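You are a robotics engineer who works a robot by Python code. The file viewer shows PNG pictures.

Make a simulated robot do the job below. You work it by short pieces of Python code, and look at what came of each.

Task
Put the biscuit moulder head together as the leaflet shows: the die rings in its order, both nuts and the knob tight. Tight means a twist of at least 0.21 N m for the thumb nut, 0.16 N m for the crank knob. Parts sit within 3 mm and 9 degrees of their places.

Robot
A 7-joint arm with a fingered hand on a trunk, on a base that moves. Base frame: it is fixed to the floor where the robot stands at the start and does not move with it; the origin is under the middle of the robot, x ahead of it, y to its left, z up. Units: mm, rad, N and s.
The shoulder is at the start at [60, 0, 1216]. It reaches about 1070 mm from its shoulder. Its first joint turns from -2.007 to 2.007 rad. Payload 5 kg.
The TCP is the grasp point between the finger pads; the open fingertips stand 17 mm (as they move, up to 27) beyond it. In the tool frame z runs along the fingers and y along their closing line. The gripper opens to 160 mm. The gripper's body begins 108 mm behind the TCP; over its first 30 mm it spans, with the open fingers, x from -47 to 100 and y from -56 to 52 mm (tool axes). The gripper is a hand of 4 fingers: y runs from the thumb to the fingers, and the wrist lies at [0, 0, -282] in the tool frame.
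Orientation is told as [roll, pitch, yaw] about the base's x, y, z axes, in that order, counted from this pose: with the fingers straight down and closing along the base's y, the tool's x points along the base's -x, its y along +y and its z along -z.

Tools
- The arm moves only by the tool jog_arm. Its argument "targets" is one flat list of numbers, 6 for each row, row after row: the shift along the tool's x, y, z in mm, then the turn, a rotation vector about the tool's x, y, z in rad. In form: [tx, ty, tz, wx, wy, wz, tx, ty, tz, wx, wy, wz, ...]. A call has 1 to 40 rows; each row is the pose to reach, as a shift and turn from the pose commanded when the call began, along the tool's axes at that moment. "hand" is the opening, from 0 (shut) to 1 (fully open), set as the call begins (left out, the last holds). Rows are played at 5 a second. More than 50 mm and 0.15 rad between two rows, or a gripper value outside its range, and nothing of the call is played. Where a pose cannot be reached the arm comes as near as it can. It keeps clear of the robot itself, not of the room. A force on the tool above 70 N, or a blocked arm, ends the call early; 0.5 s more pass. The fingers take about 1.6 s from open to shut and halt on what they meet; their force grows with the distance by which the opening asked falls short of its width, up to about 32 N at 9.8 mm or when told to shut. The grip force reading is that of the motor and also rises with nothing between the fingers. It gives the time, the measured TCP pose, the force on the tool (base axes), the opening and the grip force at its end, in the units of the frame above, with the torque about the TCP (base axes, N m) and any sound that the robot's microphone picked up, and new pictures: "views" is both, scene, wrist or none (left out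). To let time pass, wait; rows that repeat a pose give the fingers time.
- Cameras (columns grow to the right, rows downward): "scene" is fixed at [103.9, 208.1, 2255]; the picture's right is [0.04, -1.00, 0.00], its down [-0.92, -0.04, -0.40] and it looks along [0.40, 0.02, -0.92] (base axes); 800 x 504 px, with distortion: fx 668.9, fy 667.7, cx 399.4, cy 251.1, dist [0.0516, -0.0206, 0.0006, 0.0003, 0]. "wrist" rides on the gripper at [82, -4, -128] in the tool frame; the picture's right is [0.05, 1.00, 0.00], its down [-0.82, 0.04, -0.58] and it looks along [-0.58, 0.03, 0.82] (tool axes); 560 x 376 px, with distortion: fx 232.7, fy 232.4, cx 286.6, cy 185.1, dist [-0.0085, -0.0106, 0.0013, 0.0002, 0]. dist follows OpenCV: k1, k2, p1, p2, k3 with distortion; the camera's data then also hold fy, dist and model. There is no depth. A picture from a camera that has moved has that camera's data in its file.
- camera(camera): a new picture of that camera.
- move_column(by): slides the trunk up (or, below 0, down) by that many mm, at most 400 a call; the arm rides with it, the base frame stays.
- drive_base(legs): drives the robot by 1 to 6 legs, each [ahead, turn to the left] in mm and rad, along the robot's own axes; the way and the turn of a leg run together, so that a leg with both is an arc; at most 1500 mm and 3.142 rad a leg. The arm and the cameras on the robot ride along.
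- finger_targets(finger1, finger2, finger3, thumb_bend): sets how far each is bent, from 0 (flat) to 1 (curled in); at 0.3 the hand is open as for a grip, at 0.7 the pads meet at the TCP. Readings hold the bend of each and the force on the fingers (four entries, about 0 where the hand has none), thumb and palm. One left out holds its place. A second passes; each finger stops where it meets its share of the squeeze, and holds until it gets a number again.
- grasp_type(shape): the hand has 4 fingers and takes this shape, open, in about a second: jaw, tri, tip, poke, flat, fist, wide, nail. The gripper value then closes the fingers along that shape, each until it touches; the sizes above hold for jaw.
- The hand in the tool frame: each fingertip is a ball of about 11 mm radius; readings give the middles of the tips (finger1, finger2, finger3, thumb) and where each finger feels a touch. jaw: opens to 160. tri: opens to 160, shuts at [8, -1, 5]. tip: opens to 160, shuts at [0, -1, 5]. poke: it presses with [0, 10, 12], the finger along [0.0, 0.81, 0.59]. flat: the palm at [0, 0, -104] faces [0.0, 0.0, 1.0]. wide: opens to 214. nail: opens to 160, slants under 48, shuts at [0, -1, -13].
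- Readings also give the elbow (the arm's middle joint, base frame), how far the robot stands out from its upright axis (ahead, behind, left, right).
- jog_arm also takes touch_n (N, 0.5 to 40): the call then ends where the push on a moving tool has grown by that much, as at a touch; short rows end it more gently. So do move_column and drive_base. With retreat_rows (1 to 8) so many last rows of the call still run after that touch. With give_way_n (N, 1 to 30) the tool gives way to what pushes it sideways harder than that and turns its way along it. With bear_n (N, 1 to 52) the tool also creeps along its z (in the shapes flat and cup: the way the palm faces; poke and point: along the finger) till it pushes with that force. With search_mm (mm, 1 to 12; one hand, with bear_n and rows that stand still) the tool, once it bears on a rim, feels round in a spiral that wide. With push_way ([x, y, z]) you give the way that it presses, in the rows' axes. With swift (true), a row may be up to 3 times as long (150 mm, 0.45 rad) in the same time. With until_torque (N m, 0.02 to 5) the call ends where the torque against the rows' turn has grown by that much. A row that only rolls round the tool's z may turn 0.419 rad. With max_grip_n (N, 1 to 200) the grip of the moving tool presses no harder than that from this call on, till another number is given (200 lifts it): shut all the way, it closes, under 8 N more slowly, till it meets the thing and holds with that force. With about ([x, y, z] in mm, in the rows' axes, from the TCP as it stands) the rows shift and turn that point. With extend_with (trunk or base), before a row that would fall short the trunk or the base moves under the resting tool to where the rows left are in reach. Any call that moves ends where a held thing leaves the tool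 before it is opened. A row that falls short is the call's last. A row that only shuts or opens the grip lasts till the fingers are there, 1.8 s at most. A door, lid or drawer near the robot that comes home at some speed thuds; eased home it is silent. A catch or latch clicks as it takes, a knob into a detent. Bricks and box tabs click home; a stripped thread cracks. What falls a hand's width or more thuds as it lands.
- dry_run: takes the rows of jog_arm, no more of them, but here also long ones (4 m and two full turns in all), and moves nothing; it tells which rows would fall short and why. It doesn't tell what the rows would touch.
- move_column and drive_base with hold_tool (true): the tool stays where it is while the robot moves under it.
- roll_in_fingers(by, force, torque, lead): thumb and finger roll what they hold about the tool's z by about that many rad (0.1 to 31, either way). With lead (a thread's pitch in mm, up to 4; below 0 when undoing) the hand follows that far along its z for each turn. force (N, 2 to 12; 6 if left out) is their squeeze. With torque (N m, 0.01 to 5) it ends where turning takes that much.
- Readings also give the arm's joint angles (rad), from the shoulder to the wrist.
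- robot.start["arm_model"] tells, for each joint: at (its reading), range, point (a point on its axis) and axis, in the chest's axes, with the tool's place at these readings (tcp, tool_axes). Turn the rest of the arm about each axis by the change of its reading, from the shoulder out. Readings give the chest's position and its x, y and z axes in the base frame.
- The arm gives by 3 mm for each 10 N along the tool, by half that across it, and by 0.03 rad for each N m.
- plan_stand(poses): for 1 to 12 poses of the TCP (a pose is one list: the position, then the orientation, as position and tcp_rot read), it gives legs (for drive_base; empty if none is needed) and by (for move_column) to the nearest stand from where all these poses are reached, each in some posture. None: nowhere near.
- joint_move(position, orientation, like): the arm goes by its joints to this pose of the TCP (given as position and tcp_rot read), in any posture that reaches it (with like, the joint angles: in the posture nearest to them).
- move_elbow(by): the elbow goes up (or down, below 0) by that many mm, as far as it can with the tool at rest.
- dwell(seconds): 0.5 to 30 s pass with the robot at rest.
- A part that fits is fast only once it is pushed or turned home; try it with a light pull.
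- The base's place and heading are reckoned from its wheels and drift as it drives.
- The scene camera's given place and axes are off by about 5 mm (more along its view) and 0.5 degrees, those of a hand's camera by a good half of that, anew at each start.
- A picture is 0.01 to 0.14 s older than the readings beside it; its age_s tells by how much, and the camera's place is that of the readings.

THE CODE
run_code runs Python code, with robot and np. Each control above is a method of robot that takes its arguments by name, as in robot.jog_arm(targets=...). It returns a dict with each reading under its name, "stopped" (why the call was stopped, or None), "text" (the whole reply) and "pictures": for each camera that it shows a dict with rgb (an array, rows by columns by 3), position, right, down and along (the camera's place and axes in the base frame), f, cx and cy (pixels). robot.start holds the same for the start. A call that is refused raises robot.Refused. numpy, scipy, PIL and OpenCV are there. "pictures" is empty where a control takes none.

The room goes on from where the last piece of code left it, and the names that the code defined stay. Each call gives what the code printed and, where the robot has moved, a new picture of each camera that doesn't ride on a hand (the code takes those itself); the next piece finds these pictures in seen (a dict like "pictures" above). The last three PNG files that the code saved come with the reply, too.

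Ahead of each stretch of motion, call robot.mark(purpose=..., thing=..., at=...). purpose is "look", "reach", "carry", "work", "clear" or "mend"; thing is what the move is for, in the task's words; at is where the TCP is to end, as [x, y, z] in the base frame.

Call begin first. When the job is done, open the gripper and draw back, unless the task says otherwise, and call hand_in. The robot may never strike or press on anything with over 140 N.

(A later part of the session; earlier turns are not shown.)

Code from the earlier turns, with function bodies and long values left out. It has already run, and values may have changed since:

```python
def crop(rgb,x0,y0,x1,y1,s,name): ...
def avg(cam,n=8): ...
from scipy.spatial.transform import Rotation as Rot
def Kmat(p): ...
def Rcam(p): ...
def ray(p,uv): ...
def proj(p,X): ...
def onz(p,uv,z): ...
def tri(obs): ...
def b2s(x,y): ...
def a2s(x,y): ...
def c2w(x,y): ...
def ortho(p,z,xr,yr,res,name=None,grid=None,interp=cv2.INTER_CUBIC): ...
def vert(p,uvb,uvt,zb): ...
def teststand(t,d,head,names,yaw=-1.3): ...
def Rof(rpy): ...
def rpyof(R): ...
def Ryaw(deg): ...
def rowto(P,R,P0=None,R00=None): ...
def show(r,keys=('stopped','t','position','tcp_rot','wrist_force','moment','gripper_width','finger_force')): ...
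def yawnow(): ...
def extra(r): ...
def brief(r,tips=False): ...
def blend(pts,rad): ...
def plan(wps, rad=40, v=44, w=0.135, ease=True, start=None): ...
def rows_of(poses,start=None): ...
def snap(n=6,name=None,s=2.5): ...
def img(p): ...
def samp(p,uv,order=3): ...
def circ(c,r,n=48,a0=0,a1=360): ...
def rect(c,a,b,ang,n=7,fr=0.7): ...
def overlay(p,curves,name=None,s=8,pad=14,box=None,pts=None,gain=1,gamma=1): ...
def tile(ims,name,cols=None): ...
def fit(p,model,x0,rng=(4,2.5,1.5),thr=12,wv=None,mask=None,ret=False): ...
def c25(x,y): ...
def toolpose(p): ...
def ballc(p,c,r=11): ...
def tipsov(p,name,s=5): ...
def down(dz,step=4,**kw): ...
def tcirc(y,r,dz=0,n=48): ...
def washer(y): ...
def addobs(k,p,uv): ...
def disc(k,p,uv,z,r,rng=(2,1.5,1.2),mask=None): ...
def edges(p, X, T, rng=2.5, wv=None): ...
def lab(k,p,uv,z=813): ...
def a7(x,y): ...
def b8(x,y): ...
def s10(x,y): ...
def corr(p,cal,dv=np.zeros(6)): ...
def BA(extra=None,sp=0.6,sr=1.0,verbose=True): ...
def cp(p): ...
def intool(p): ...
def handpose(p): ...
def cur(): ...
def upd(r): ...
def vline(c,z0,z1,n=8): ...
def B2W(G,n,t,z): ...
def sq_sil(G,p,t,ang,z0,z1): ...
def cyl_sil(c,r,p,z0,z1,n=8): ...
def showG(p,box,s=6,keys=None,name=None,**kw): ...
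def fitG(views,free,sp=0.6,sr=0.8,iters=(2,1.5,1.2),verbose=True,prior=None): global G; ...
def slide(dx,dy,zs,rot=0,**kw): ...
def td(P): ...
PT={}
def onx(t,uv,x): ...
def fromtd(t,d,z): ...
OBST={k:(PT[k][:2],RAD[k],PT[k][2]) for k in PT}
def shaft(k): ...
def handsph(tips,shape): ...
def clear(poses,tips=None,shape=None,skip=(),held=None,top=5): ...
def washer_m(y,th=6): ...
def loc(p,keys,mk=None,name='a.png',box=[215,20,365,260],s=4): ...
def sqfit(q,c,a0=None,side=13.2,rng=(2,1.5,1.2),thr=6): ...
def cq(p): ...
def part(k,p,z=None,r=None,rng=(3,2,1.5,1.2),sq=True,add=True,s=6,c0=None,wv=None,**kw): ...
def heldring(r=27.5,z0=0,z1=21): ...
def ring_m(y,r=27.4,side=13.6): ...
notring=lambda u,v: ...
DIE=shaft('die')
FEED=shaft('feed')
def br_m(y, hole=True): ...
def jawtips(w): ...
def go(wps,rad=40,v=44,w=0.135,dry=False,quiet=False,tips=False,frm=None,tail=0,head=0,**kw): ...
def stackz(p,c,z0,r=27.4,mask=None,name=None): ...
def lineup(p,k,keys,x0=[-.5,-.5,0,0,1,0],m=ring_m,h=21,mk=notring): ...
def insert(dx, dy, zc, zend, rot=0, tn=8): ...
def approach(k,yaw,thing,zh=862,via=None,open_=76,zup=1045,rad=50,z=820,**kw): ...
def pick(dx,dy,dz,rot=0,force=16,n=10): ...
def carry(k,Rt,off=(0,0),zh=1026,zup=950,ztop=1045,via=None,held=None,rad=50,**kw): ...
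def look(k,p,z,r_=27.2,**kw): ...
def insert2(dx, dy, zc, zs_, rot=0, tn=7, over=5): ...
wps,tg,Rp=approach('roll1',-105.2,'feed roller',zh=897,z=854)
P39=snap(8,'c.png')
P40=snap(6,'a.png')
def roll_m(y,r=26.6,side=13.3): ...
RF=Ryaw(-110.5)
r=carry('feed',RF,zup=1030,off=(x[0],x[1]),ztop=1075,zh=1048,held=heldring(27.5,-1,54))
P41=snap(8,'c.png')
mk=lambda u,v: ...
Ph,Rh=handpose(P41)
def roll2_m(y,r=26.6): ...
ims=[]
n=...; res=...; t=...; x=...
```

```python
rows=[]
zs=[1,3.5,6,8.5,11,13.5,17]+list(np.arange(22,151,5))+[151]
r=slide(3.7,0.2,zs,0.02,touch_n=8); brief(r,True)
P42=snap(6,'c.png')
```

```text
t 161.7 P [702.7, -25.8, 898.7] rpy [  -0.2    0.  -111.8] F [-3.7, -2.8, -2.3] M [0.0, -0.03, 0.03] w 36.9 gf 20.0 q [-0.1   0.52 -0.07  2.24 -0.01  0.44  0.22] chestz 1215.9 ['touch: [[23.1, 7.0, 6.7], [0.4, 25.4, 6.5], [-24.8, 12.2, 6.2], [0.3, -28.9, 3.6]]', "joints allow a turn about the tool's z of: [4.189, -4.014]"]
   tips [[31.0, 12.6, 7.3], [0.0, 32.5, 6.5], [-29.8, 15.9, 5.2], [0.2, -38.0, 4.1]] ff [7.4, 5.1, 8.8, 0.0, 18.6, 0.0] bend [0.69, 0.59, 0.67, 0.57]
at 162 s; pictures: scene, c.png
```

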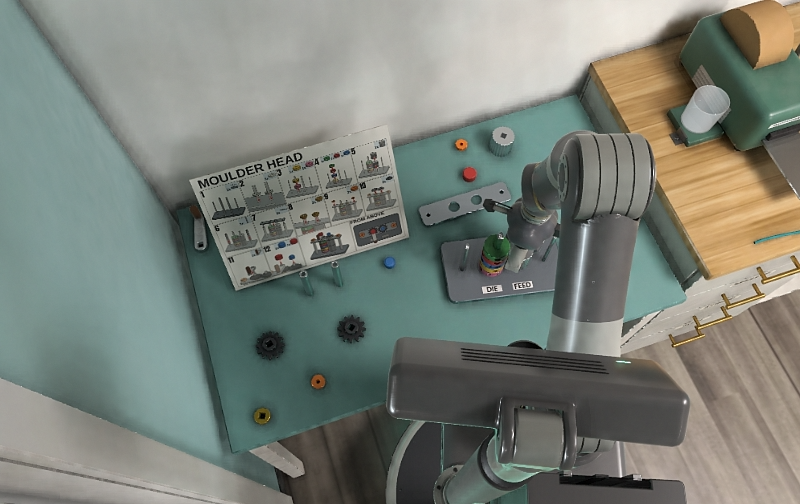

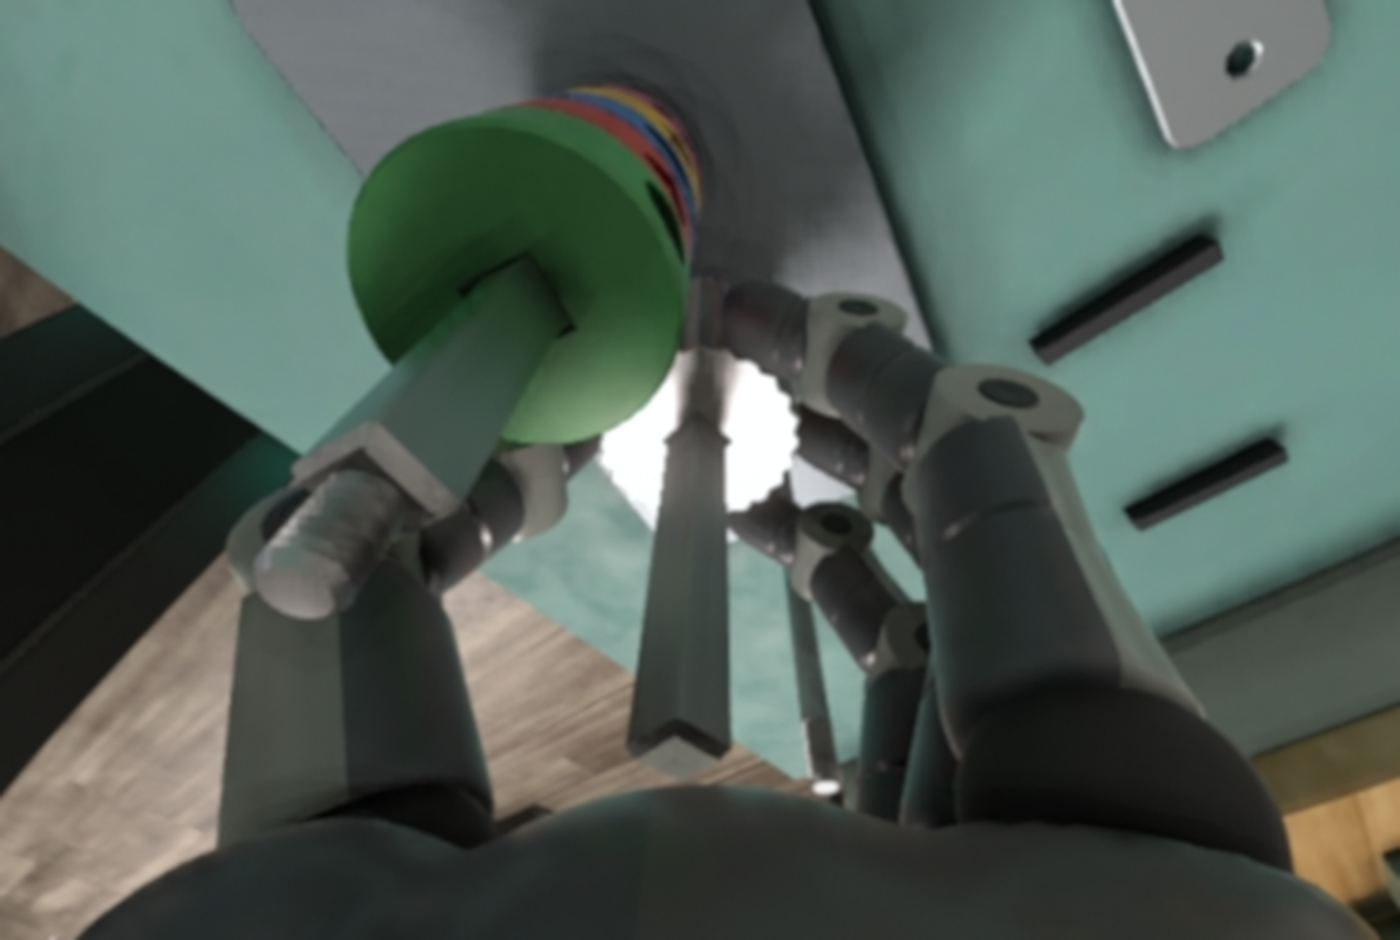

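```python
robot.mark(purpose='clear',thing='feed roller',at=[FEED[0],FEED[1],1030])
r=upd(robot.jog_arm(targets=[0.]*6*2,hand=0.46)); brief(r,True)
P43=snap(6,'a.png')
wps,tg,Rp=approach('roll2',19,'feed roller',zh=897,z=854,open_=74)
robot.mark(purpose='reach',thing='feed roller',at=[tg[0],tg[1],854])
r=go(wps,50,tips=True)
P44=snap(8,'c.png'); ims=[]
d,da=look('roll2',P44,852,26.6)
```

```text
t 164.1 P [702.6, -25.8, 898.5] rpy [  -0.1    0.  -111.7] F [0.2, -0.3, 0.7] M [0.02, 0.03, -0.02] w 73.9 gf 0.1 q [-0.1   0.52 -0.07  2.24 -0.01  0.44  0.22] chestz 1215.9 ['mean force: [-0.21, -0.3, -1.02]', "joints allow a turn about the tool's z of: [4.189, -4.014]"]
   tips [[30.1, 47.5, 7.1], [0.0, 48.7, 6.5], [-30.2, 47.0, 6.6], [0.2, -50.0, 4.8]] ff [0.0, 0.0, 0.0, 0.0, 0.0, 0.0] bend [0.52, 0.51, 0.52, 0.51]
25 [('roll2', (8.6, 23, 12)), ('stack', (15.6, 0, 24)), ('pR', (17.3, 0, 18)), ('feed', (28.0, 0, 24)), ('die', (29.2, 0, 24)), ('back', (31.7, 23, 3))]
t 169.4 P [1022.5, 0.2, 895.6] rpy [-0.1  0.2 19. ] F [-0.6, 1.1, -0.3] M [0.01, 0.02, 0.03] w 73.8 gf 0.0 q [ 0.07  1.16  0.27  0.95 -0.64  1.25 -2.06] chestz 1215.9 ["joints allow a turn about the tool's z of: [5.76, -1.047]"]
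   tips [[30.1, 47.5, 7.1], [0.1, 46.7, 5.3], [-30.2, 47.0, 6.6], [0.2, -50.0, 4.8]] ff [0.0, 0.0, 0.0, 0.1, 0.0, 0.1] bend [0.52, 0.52, 0.52, 0.52]
roll2 [1022.34    0.68   26.91] 0.22 47 [1022.42    0.39   12.45   64.77]
hand [1023.23   -0.67  894.66] yaw 18.9 in tool [ 0.29  1.77 42.66] hole vs hand -44.178789191005464
at 169 s; pictures: scene, a.png, c.png
```

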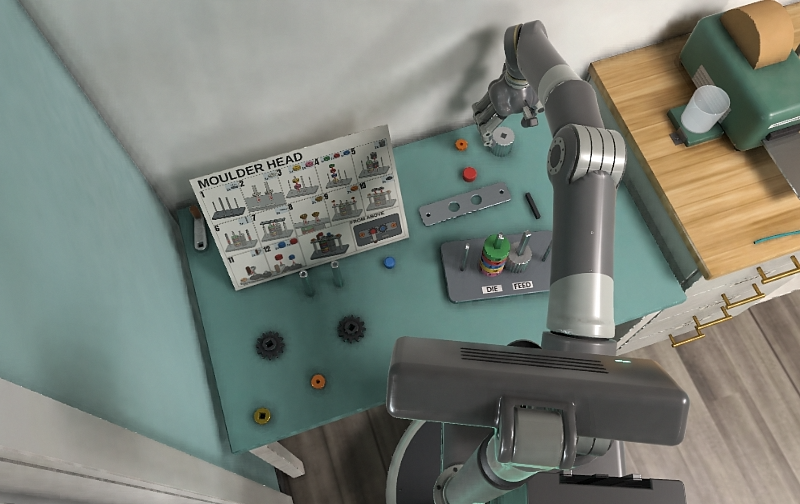

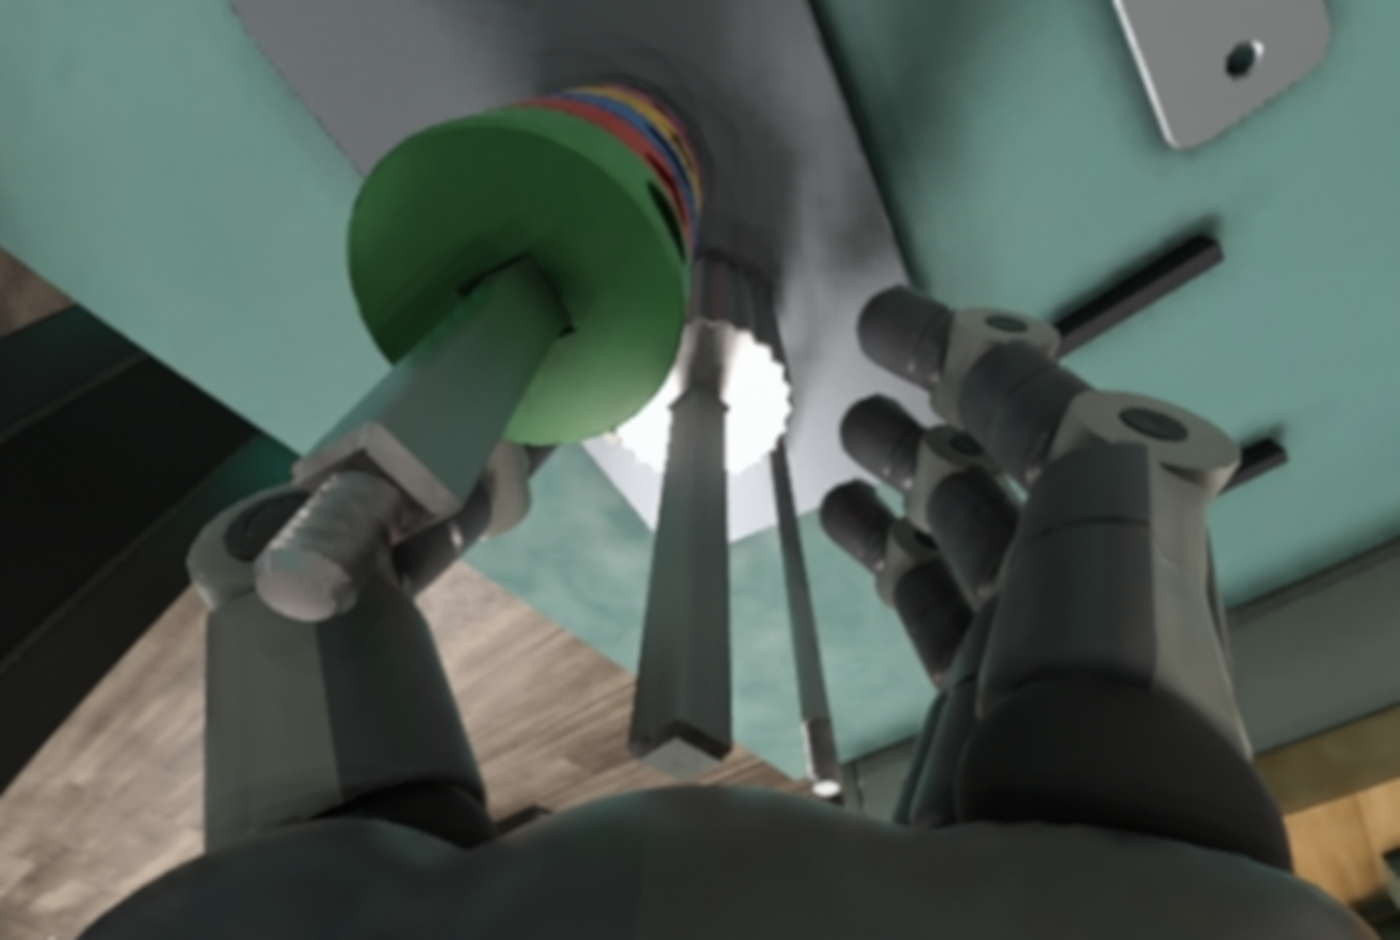

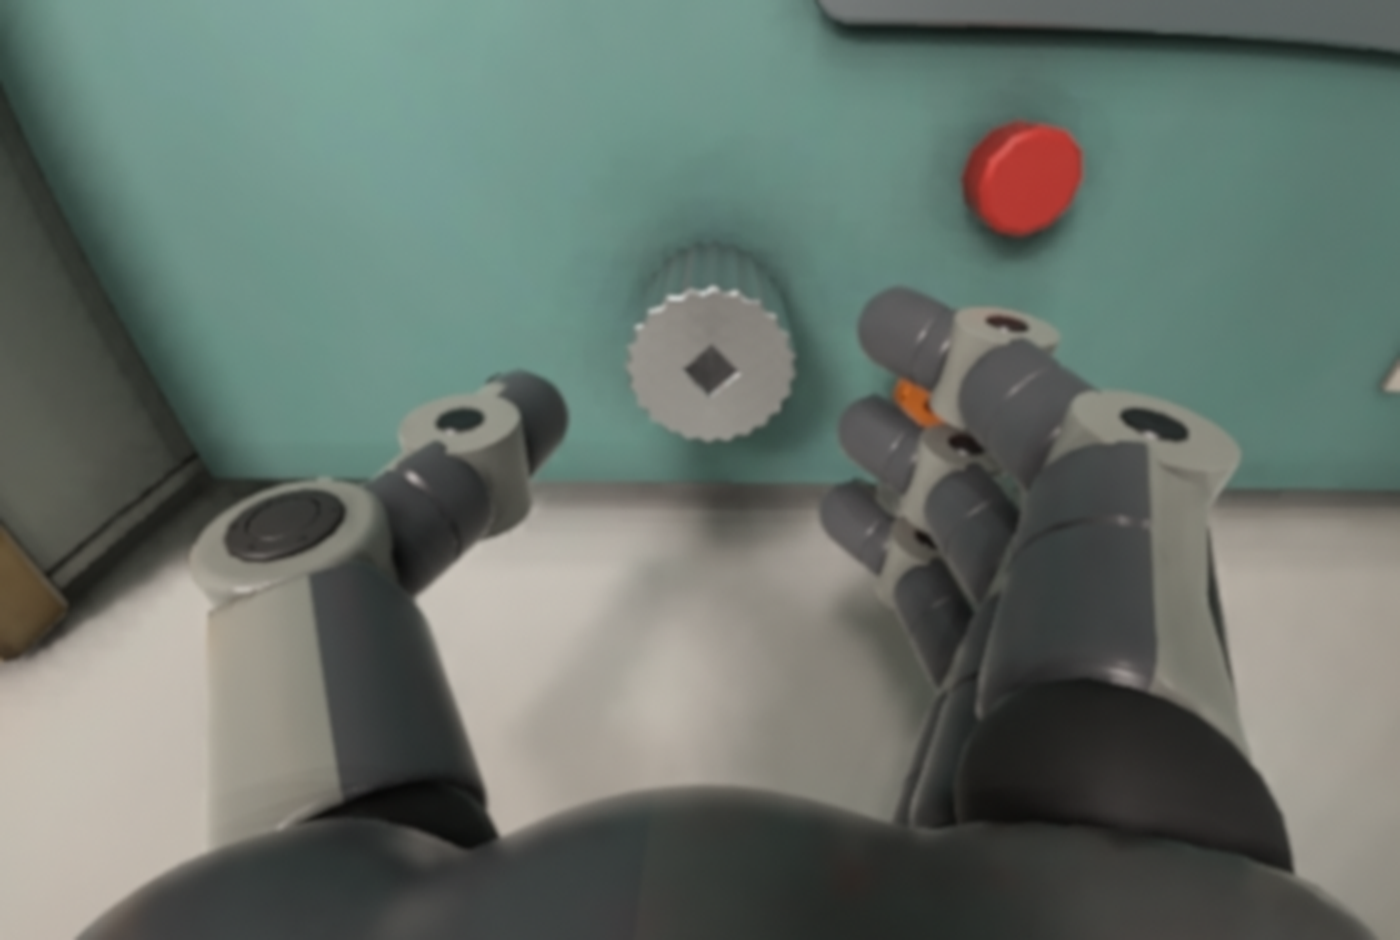

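```python
ims=[]; part('knob',P44,z=817,r=15.5,sq=False,rng=(5,3,2,1.5))
print('back edge',td(onz(cq(P44),np.array([c25(700,484),c25(1350,491),c25(230,480)]),797)))
r=pick(0.0,2.4,42,-0.01,force=20); assert r['finger_force']>8
P45=snap(6)
t=intool(P45); x,res,n=fit(t,roll2_m,[-.7,-1.7,1,0,0,44],rng=(3,2,1.5,1.2),thr=5); print(x,res,n)
OBST.pop('roll2'); OBST['fstack']=(FEED[:2],28,876)
robot.mark(purpose='carry',thing='feed roller',at=[FEED[0],FEED[1],931])
P,Rc=cur()
r=carry('feed',RF,zup=950,off=(x[0],x[1]),ztop=1075,zh=1048,held=heldring(27.5,-1,54),via=[([930,-5,1020],Ryaw(-5)),([790,-22,1075],Ryaw(-85))])
P46=snap(8,'c.png')
fitG([(P46,['lFEED','stud','Dtop'],mk)],[],sp=1.0,sr=0.8,iters=(3,2.5,1.5,1.2)); Ph,Rh=handpose(P46)
t=intool(P46); x,res,n=fit(t,roll2_m,x,rng=(3,2,1.5,1.2),thr=5); print(x,res,n,'bottom',tcirc(x,0,55)[0][0])
tile([overlay(t,[roll2_m(x)[0],tcirc(x,27,55)[0]],None,6,pad=8),showG(P46,[220,50,310,130],6,keys=['lFEED','stud','Dtop','Fsil'])],'b.png')
print(Ph,np.degrees(rpyof(Rh)),Rh.T@(FEED-Ph))
```

```text
knob [936.64  77.43  16.23] 0.2 48 None
back edge [[-371.53  604.61]
 [ -45.42  601.34]
 [-603.73  607.25]]
t 170.9 P [1022.0, 2.2, 854.5] rpy [-0.1  0.1 19.5] F [0.2, -0.6, 0.3] M [0.03, 0.03, 0.0] w 73.8 gf 0.1 q [ 0.06  1.23  0.27  0.93 -0.63  1.2  -2.04] chestz 1215.9 ["joints allow a turn about the tool's z of: [5.76, -1.047]"]
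t 174.0 P [1022.1, 1.7, 854.4] rpy [-0.1  0.1 19.3] F [-0.5, -1.3, -0.3] M [0.01, -0.02, 0.03] w 37.5 gf 13.9 q [ 0.06  1.23  0.27  0.93 -0.63  1.19 -2.04] chestz 1215.9 ['mean force: [-0.23, -0.2, 0.11]', 'touch: [[23.0, 8.1, 6.2], [0.1, 24.3, 6.3], [-23.3, 13.7, 6.0], [-0.1, -28.8, 3.5]]', "joints allow a turn about the tool's z of: [5.76, -1.047]"]
   tips [[30.2, 10.9, 6.0], [-0.7, 33.3, 5.8], [-30.1, 18.5, 6.3], [0.1, -38.7, 4.1]] ff [5.9, 3.2, 5.3, 0.0, 13.0, 0.0] bend [0.7, 0.59, 0.66, 0.57]
[-1.07 -1.82  2.1   0.22  0.41 43.61] 0.30577894594413624 84
22 [('feed', (11.0, 21, 46)), ('die', (22.9, 21, 45)), ('back', (30.4, 0, 3)), ('pR', (52.3, 21, 41)), ('nutR', (57.5, 0, 40))]
t 178.9 P [702.8, -25.6, 1046.3] rpy [   0.     0.  -110.6] F [-0.4, 0.8, -3.7] M [0.01, 0.03, 0.0] w 37.1 gf 19.9 q [-0.12  0.18 -0.09  2.21 -0.2   0.87  0.15] chestz 1215.9 ['touch: [[22.9, 7.5, 6.1], [-1.0, 25.1, 6.1], [-24.0, 14.2, 5.8], [-0.4, -28.4, 3.9]]', "joints allow a turn about the tool's z of: [2.967, -3.316]"]
   tips [[29.7, 13.0, 6.4], [-0.7, 33.3, 5.8], [-30.1, 18.5, 6.3], [-0.2, -37.9, 4.1]] ff [7.0, 6.1, 7.3, 0.1, 17.2, 0.0] bend [0.69, 0.59, 0.66, 0.57]
{}
dv [ 0.43 -0.97 -0.38 -1.53  0.62  0.02] sd [0.3  0.26 1.01]
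[('lFEED', 15, 0.6), ('stud', 16, 0.5), ('Dtop', 17, 1.0)]
[-1.87 -1.32  3.06  1.35 -0.48 43.31] 0.30350953590083685 100 bottom [-2.33 -2.61 58.04]
[ 700.51  -27.21 1045.02] [  -0.05   -0.07 -110.65] [-0.7  -0.04 63.74]
at 179 s; pictures: scene, c.png, b.png
```

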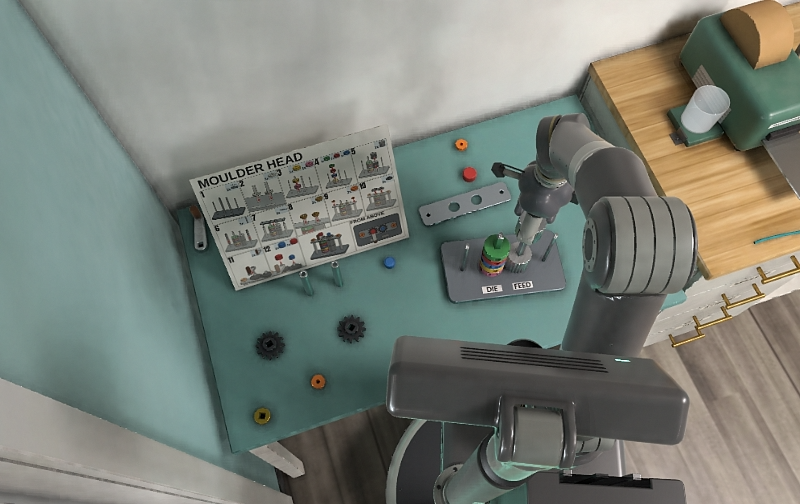

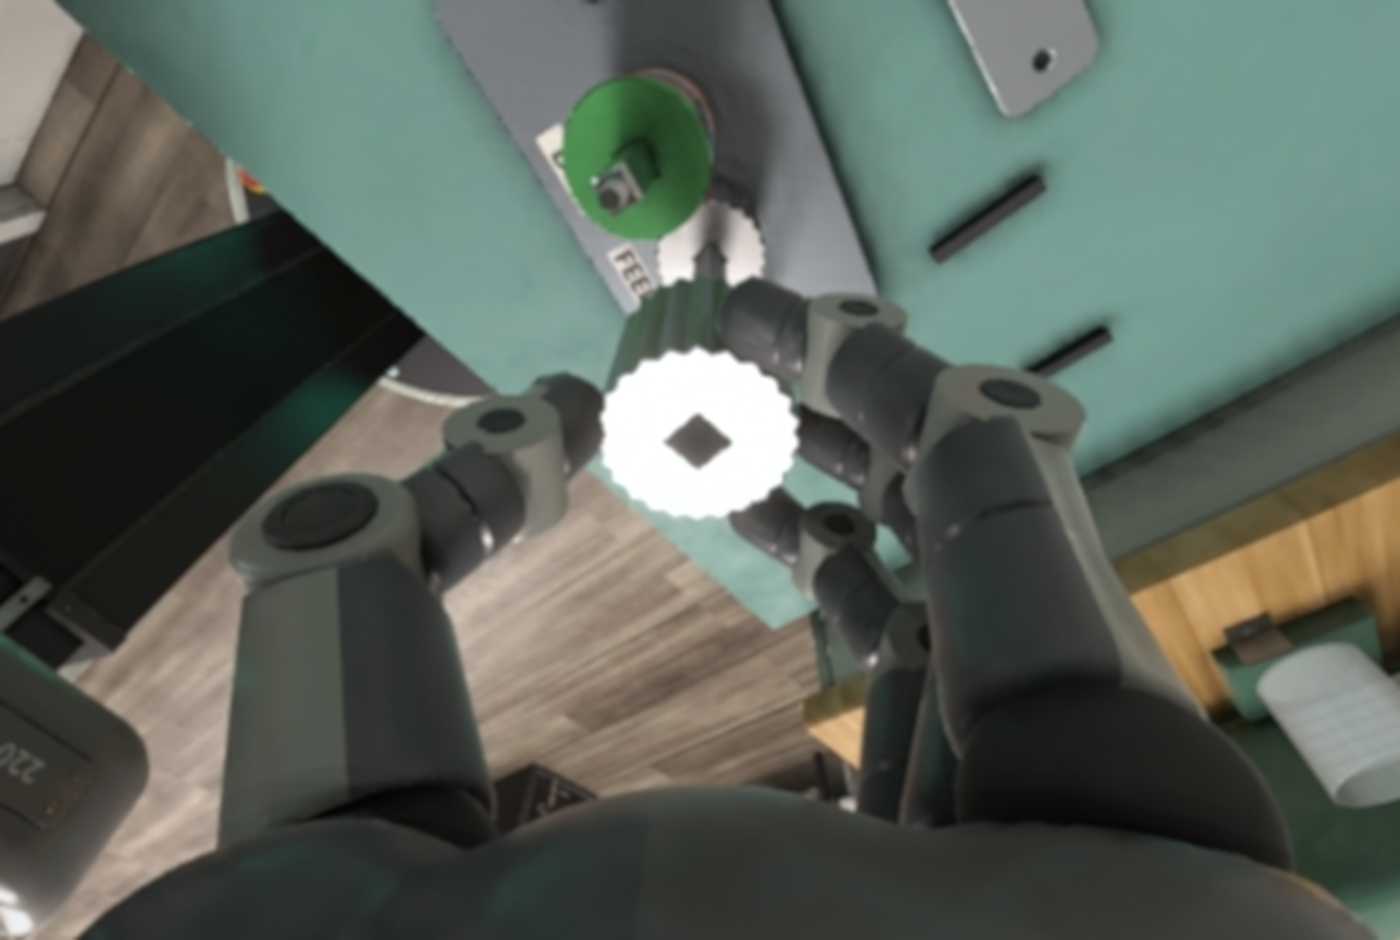

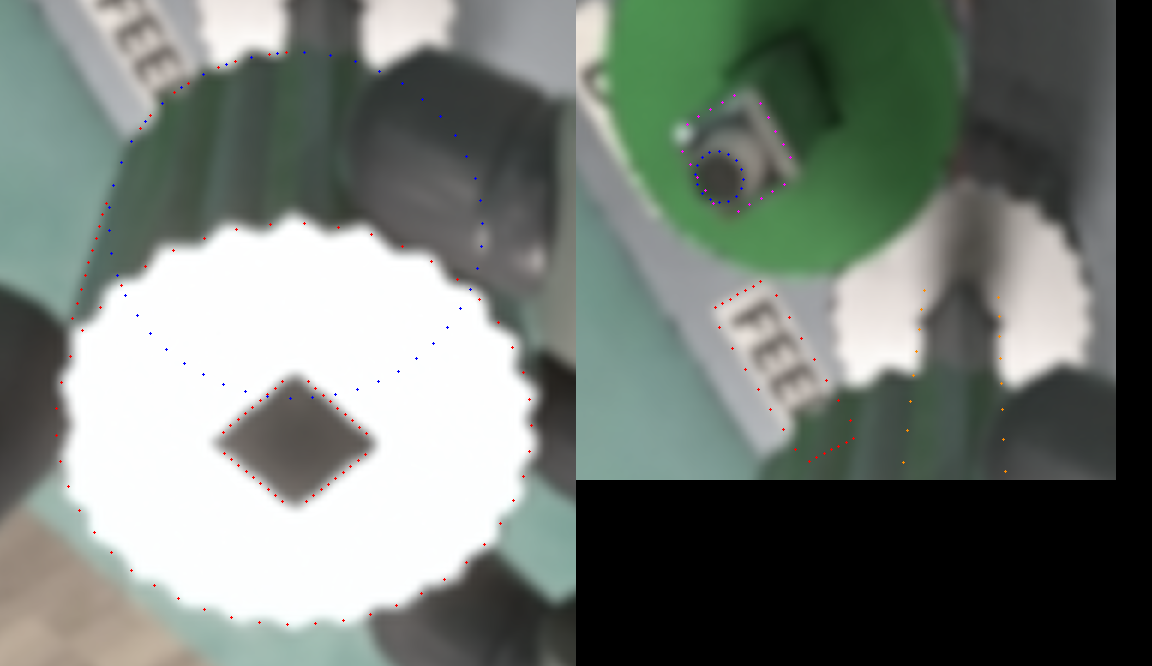

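```python
r=insert2(0.7,1.7,7,113.5,rot=0.015,tn=8); brief(r,True)
P47=snap(4,'a.png')
if r['position'][2]<938:
    robot.mark(purpose='clear',thing='feed roller',at=[FEED[0],FEED[1],1030])
    r=upd(robot.jog_arm(targets=[0.]*6*2,hand=0.46)); brief(r)
P48=snap(6,'c.png')
```

```text
t 185.2 P [703.7, -27.1, 934.9] rpy [  -0.1    0.1 -111.4] F [-0.4, -0.3, -1.0] M [0.02, -0.01, 0.0] w 36.7 gf 19.4 q [-0.1   0.43 -0.07  2.25 -0.07  0.54  0.22] chestz 1215.9 ['touch: [[23.2, 7.5, 7.0], [0.0, 24.8, 4.9], [-24.1, 13.6, 5.9], [0.3, -29.3, 4.4]]', "joints allow a turn about the tool's z of: [4.363, -4.014]", "stopped in row 29: the force on the tool changed by as much as was asked; the commanded pose now lies on the row's line, as far along as the tool got"]
   tips [[30.2, 11.7, 7.3], [-0.4, 32.8, 5.2], [-30.1, 18.5, 6.3], [-0.2, -37.9, 4.1]] ff [7.5, 6.4, 9.2, 0.0, 17.7, 0.0] bend [0.69, 0.59, 0.67, 0.57]
t 186.7 P [704.2, -26.8, 934.8] rpy [  -0.1    0.1 -111.4] F [0.2, -0.5, 0.4] M [-0.02, 0.05, 0.01] w 74.5 gf 0.1 q [-0.1   0.43 -0.07  2.25 -0.07  0.54  0.22] chestz 1215.9 ['mean force: [-0.69, -0.29, -0.39]', "joints allow a turn about the tool's z of: [4.363, -4.014]"]
at 187 s; pictures: scene, a.png, c.png
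```

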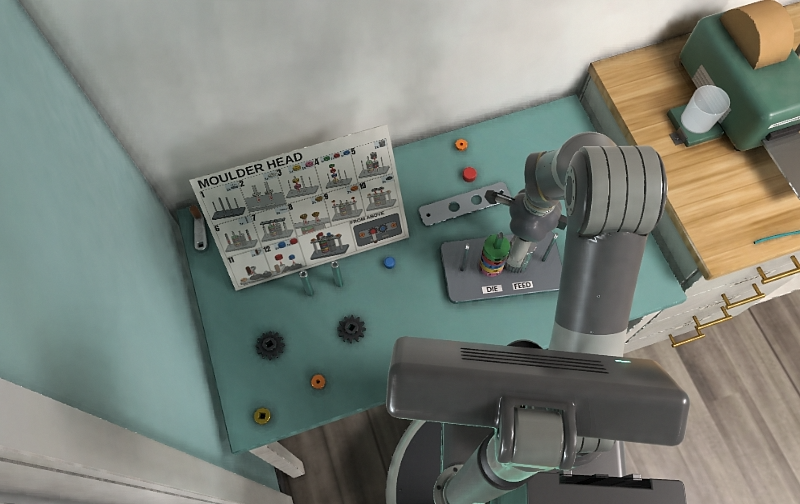

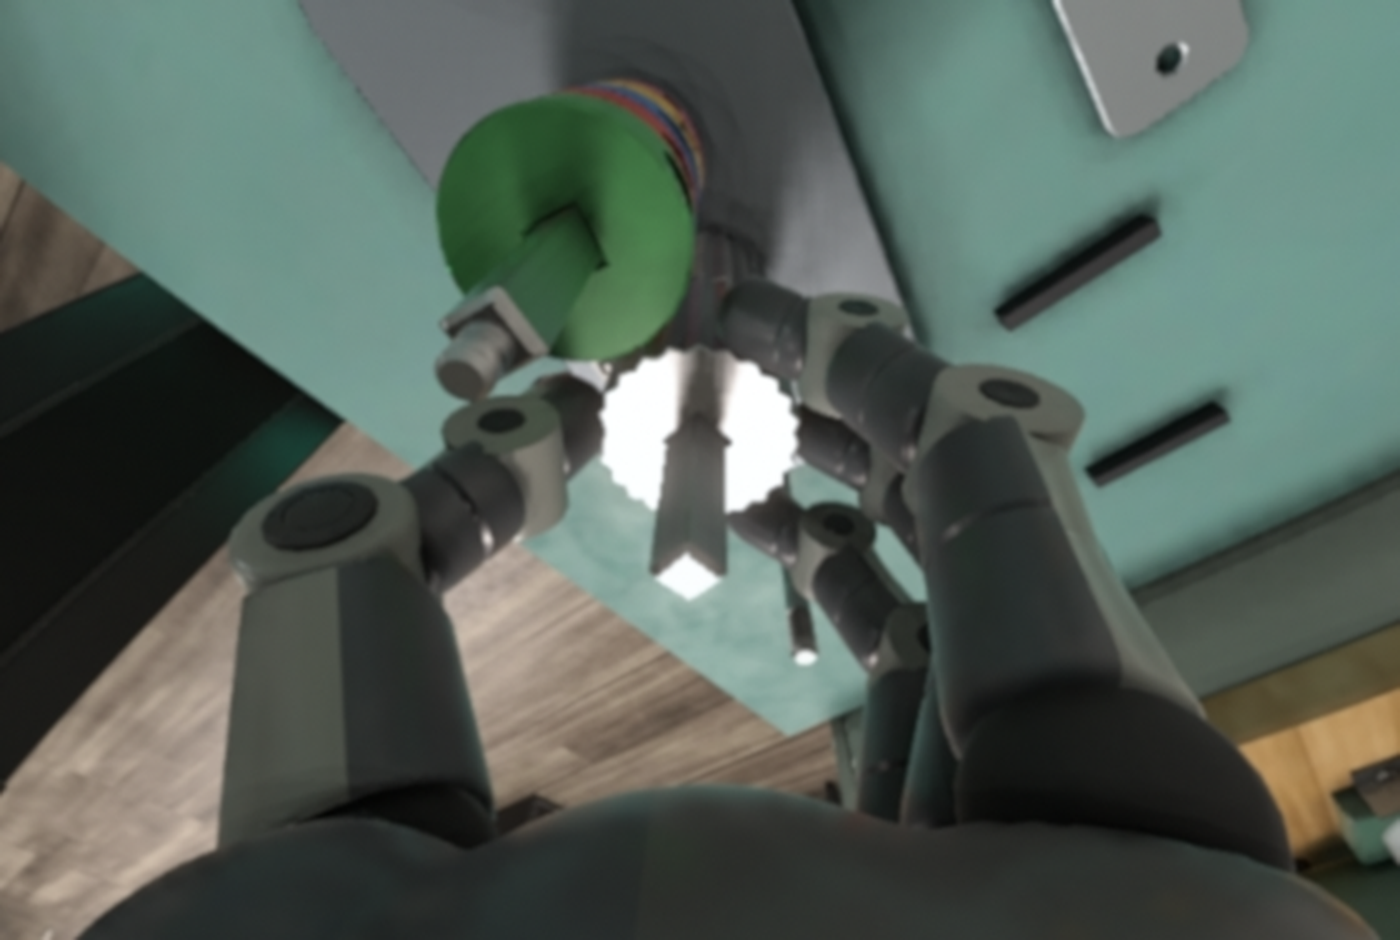

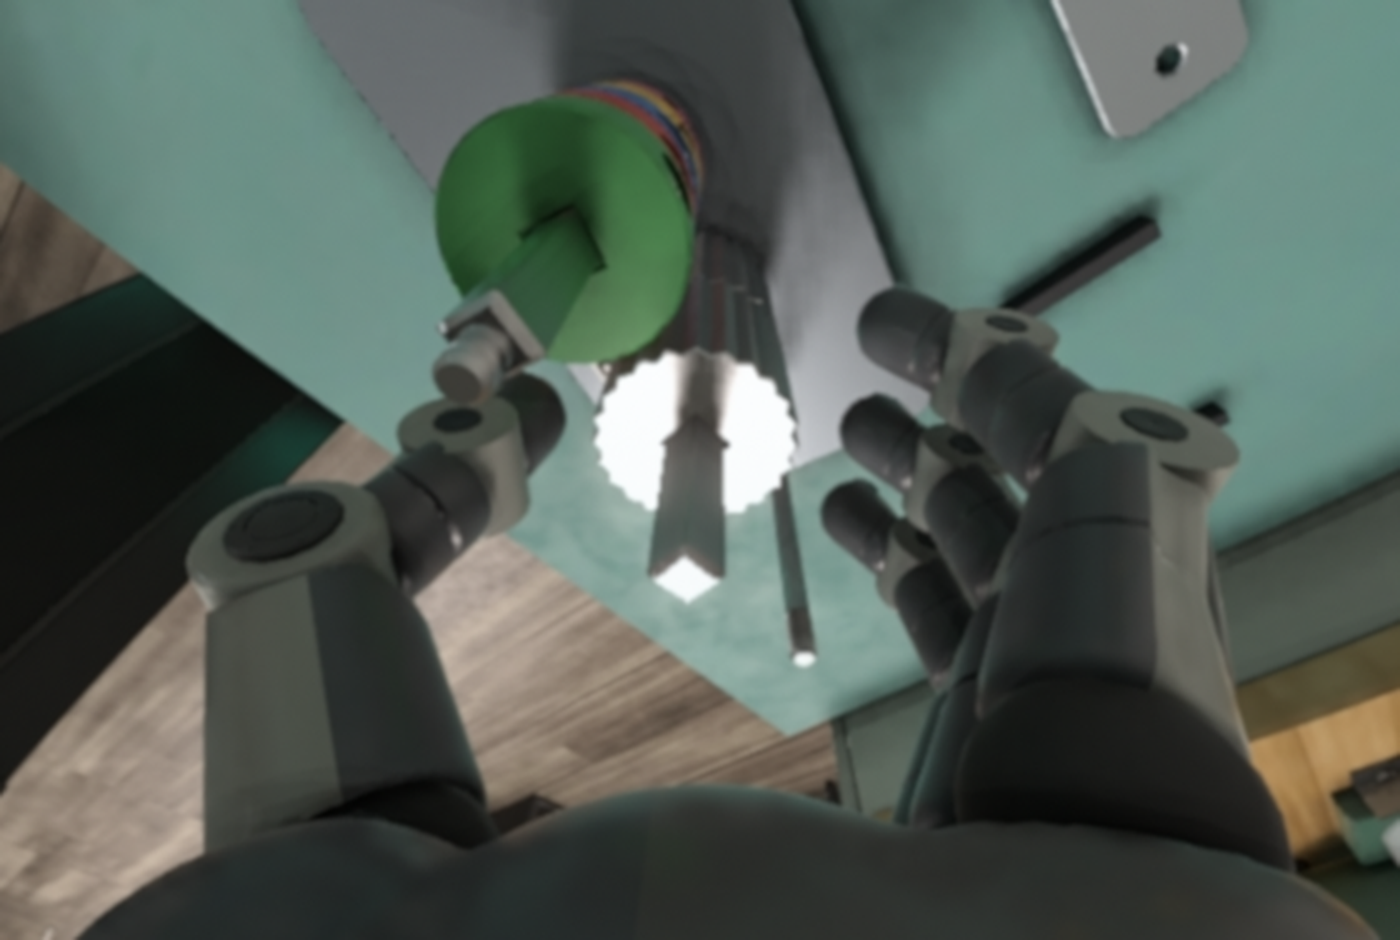

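```python
OBST['fstack']=(FEED[:2],28,935); OBST['stack']=(DIE[:2],28.5,935); OBST['die']=(DIE[:2],8.5,999); OBST['feed']=(FEED[:2],8.5,986)
OBST['pL']=(shaft('pL')[:2],4,962); OBST['pR']=(shaft('pR')[:2],4,962)
PT['tubeR']=np.array([639.5,375,914.]); PT['tubeL']=np.array([612.5,440.5,914.])
wps,tg,Rp=approach('tubeR',-75,'sleeve',zh=950,z=892,open_=50,via=[([650,290,1045],Ryaw(-78))])
robot.mark(purpose='reach',thing='spacer sleeve',at=[tg[0],tg[1],892])
P,Rc=cur()
r=go(wps,50,tips=True,dry=True)
print(clear(plan(wps,50),jawtips(74),'jaw'))
```

```text
15 [('tubeR', (15.6, 13, 24)), ('feed', (16.4, 0, 12)), ('die', (21.5, 0, 24)), ('pR', (23.7, 0, 18)), ('fstack', (32.7, 0, 12)), ('stack', (35.0, 0, 24))]
15 rows every row is in reach
fingertips at the last pose, as now bent (base frame): [[678.0, 417.0, 944.0], [687.0, 388.0, 944.0], [693.0, 359.0, 944.0], [592.0, 363.0, 946.0]]
[('fstack', (7.4, 0, 24)), ('stack', (9.8, 0, 24)), ('pR', (18.0, 0, 18)), ('feed', (26.2, 1, 24)), ('die', (26.9, 2, 24))]
at 187 s; pictures: scene
```

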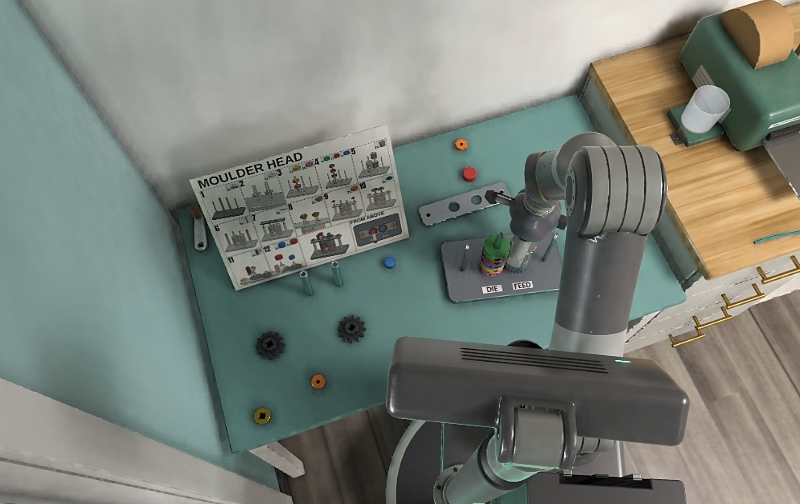

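```python
r=go(wps,50,tips=True)
P49=snap(8,'c.png'); ims=[]
q=cq(P49)
def tubefit(p,c,z=914,ro=8.8,ri=4.8):
    q=cq(p)
    def m(y):
        a,b=circ([y[0],y[1],z],y[2],32),circ([y[0],y[1],z],y[3],20); return np.vstack([a[0],b[0]]),np.vstack([a[1],b[1]])
    x,res,n=fit(q,m,[c[0],c[1],ro,ri],rng=(4,2.5,1.5,1.2),thr=6); print('tube',x,round(res,2),n); ims.append(overlay(q,[m(x)[0],circ([x[0],x[1],797],x[2])[0]],None,7,pad=8)); return x
x=tubefit(P49,PT['tubeR']); x2=tubefit(P49,PT['tubeL']); tile(ims,'a.png')
Ph,Rh=handpose(P49); print(Ph,Rh.T@(np.r_[x[:2],914]-Ph))
```

```text
t 190.2 P [638.2, 377.4, 951.0] rpy [ -0.1   0.2 -75.3] F [0.8, -0.1, -0.5] M [0.01, -0.03, 0.02] w 74.1 gf 0.0 q [-0.72  0.63  0.19  1.82 -0.39  0.83  0.55] chestz 1215.9 ["joints allow a turn about the tool's z of: [4.014, -4.014]"]
   tips [[29.4, 47.1, 6.1], [0.1, 47.5, 5.5], [-30.3, 47.6, 5.6], [-0.3, -50.3, 4.3]] ff [0.0, 0.1, 0.0, 0.1, 0.0, 0.0] bend [0.52, 0.51, 0.52, 0.51]
tube [636.86 373.74   5.39   5.38] 0.13 42
tube [611.41 440.26   8.79   4.93] 0.31 41
[639.17 375.08 949.63] [-0.78 -2.5  35.64]
at 190 s; pictures: scene, c.png, a.png
```

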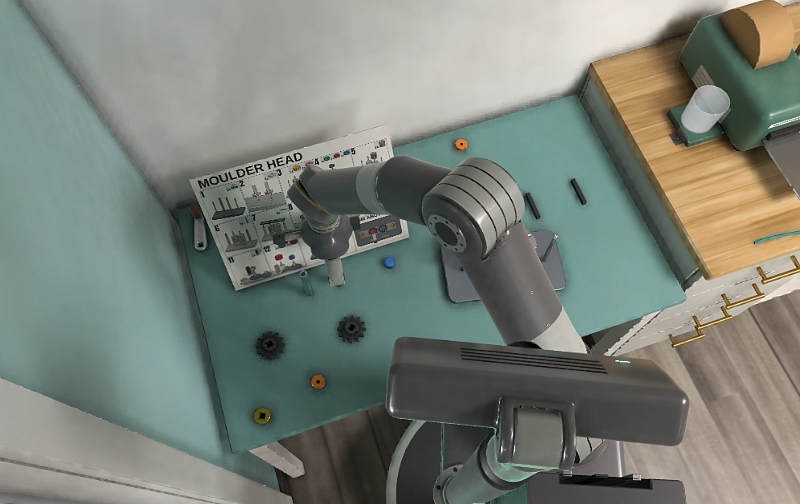

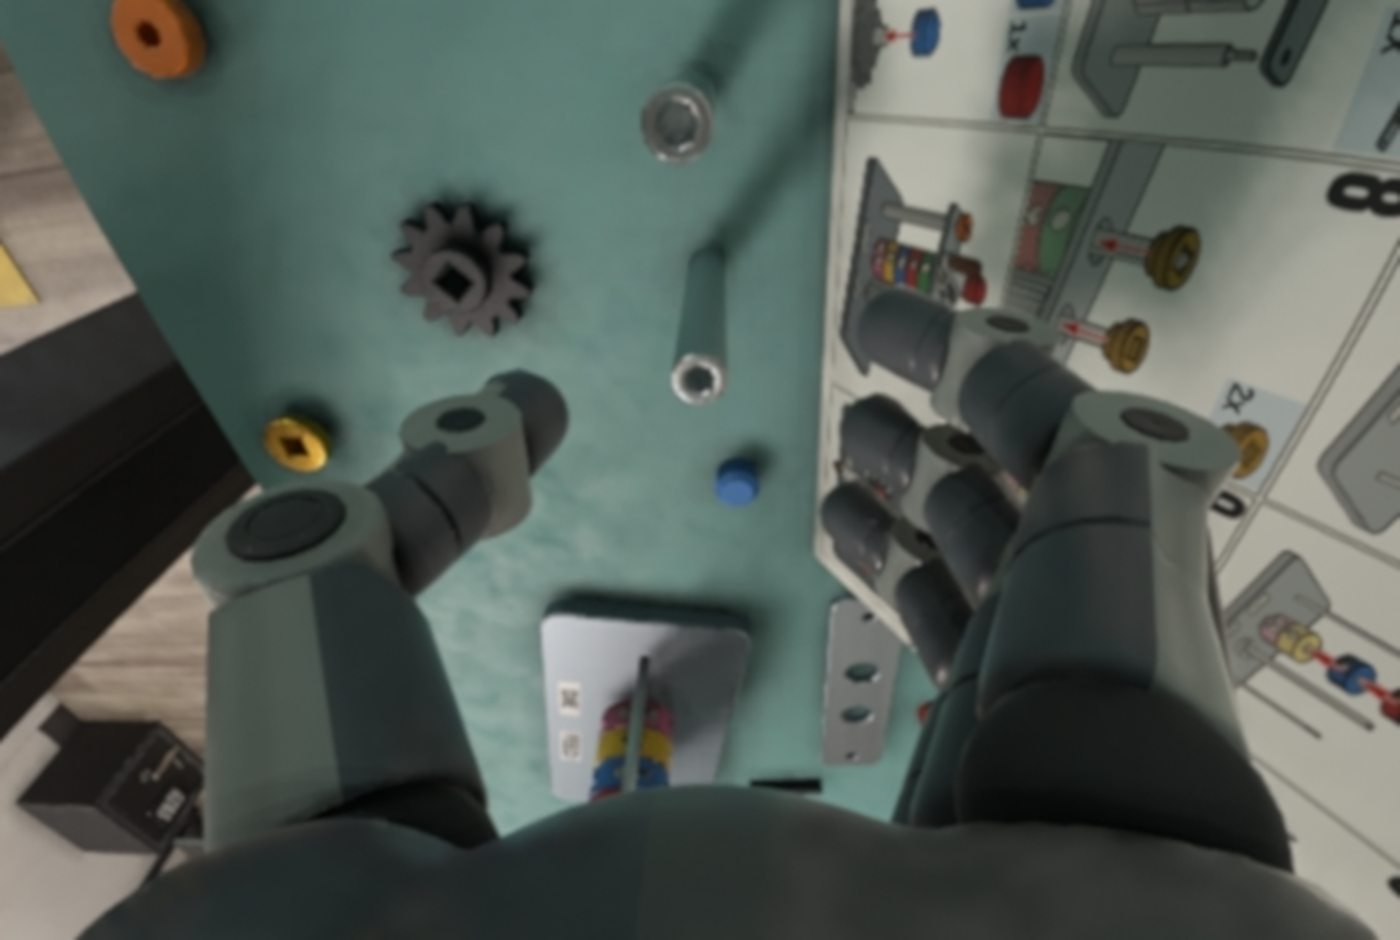

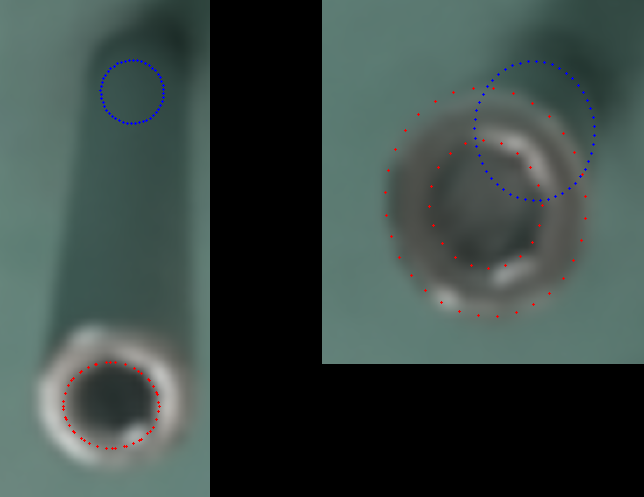

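```python
ims=[]; part('gearR',P49,z=823,r=15,rng=(5,3,2,1.5),thr=3,c0=[531,338.5]); part('bushR',P49,z=815,r=16.5,c0=[447.9,213.6]); part('nutL',P49,z=811,r=14.5,sq=False,rng=(6,3,2,1.5));part('cap',P49,z=816,r=12.5,sq=False,c0=[690.7,264.3])
r=slide(0.3,-0.9,[14,34,50,57,59],hand=0.27); brief(r,True)
P50=snap(6,'a.png')
r=upd(robot.jog_arm(targets=[0.]*6*8,hand=0,max_grip_n=14)); brief(r,True)
P51=snap(6,'c.png')
```

```text
gearR [526.6  335.02  15.08] 0.49 30 [526.6  333.85  13.84  66.71]
bushR [449.85 219.15  16.26] 0.12 44 [449.57 219.16  11.8   18.01]
nutL [406.61 400.84  14.58] 0.11 35 None
cap [689.37 263.65   9.81] 0.22 40 None
t 191.5 P [639.2, 376.2, 891.5] rpy [ -0.1   0.2 -75.3] F [0.7, -0.5, -0.8] M [0.0, 0.03, 0.02] w 42.9 gf 0.0 q [-0.74  0.74  0.17  1.81 -0.38  0.7   0.6 ] chestz 1215.9 ["joints allow a turn about the tool's z of: [3.84, -4.014]"]
   tips [[29.9, 32.4, 5.7], [0.1, 32.3, 6.1], [-30.1, 31.9, 6.1], [0.2, -33.5, 3.3]] ff [0.0, 0.1, 0.0, 0.1, 0.0, 0.0] bend [0.6, 0.59, 0.59, 0.59]
t 194.5 P [639.3, 376.2, 891.7] rpy [  0.1   0.2 -75.3] F [0.7, 0.2, -0.3] M [-0.03, -0.09, -0.01] w 4.9 gf 14.1 q [-0.74  0.74  0.17  1.81 -0.38  0.7   0.6 ] chestz 1215.9 ['mean force: [0.02, 0.36, -0.04]', 'touch: [-, [-0.7, 11.5, 5.6], -, [1.3, -5.0, 3.7]]', "joints allow a turn about the tool's z of: [3.84, -4.014]"]
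   tips [[30.5, -1.5, 3.7], [0.1, 20.4, 7.0], [-30.0, 3.0, 4.2], [-0.4, -15.4, 3.2]] ff [0.0, 7.9, 0.1, 0.0, 7.5, 0.0] bend [0.74, 0.65, 0.73, 0.68]
at 195 s; pictures: scene, a.png, c.png
```

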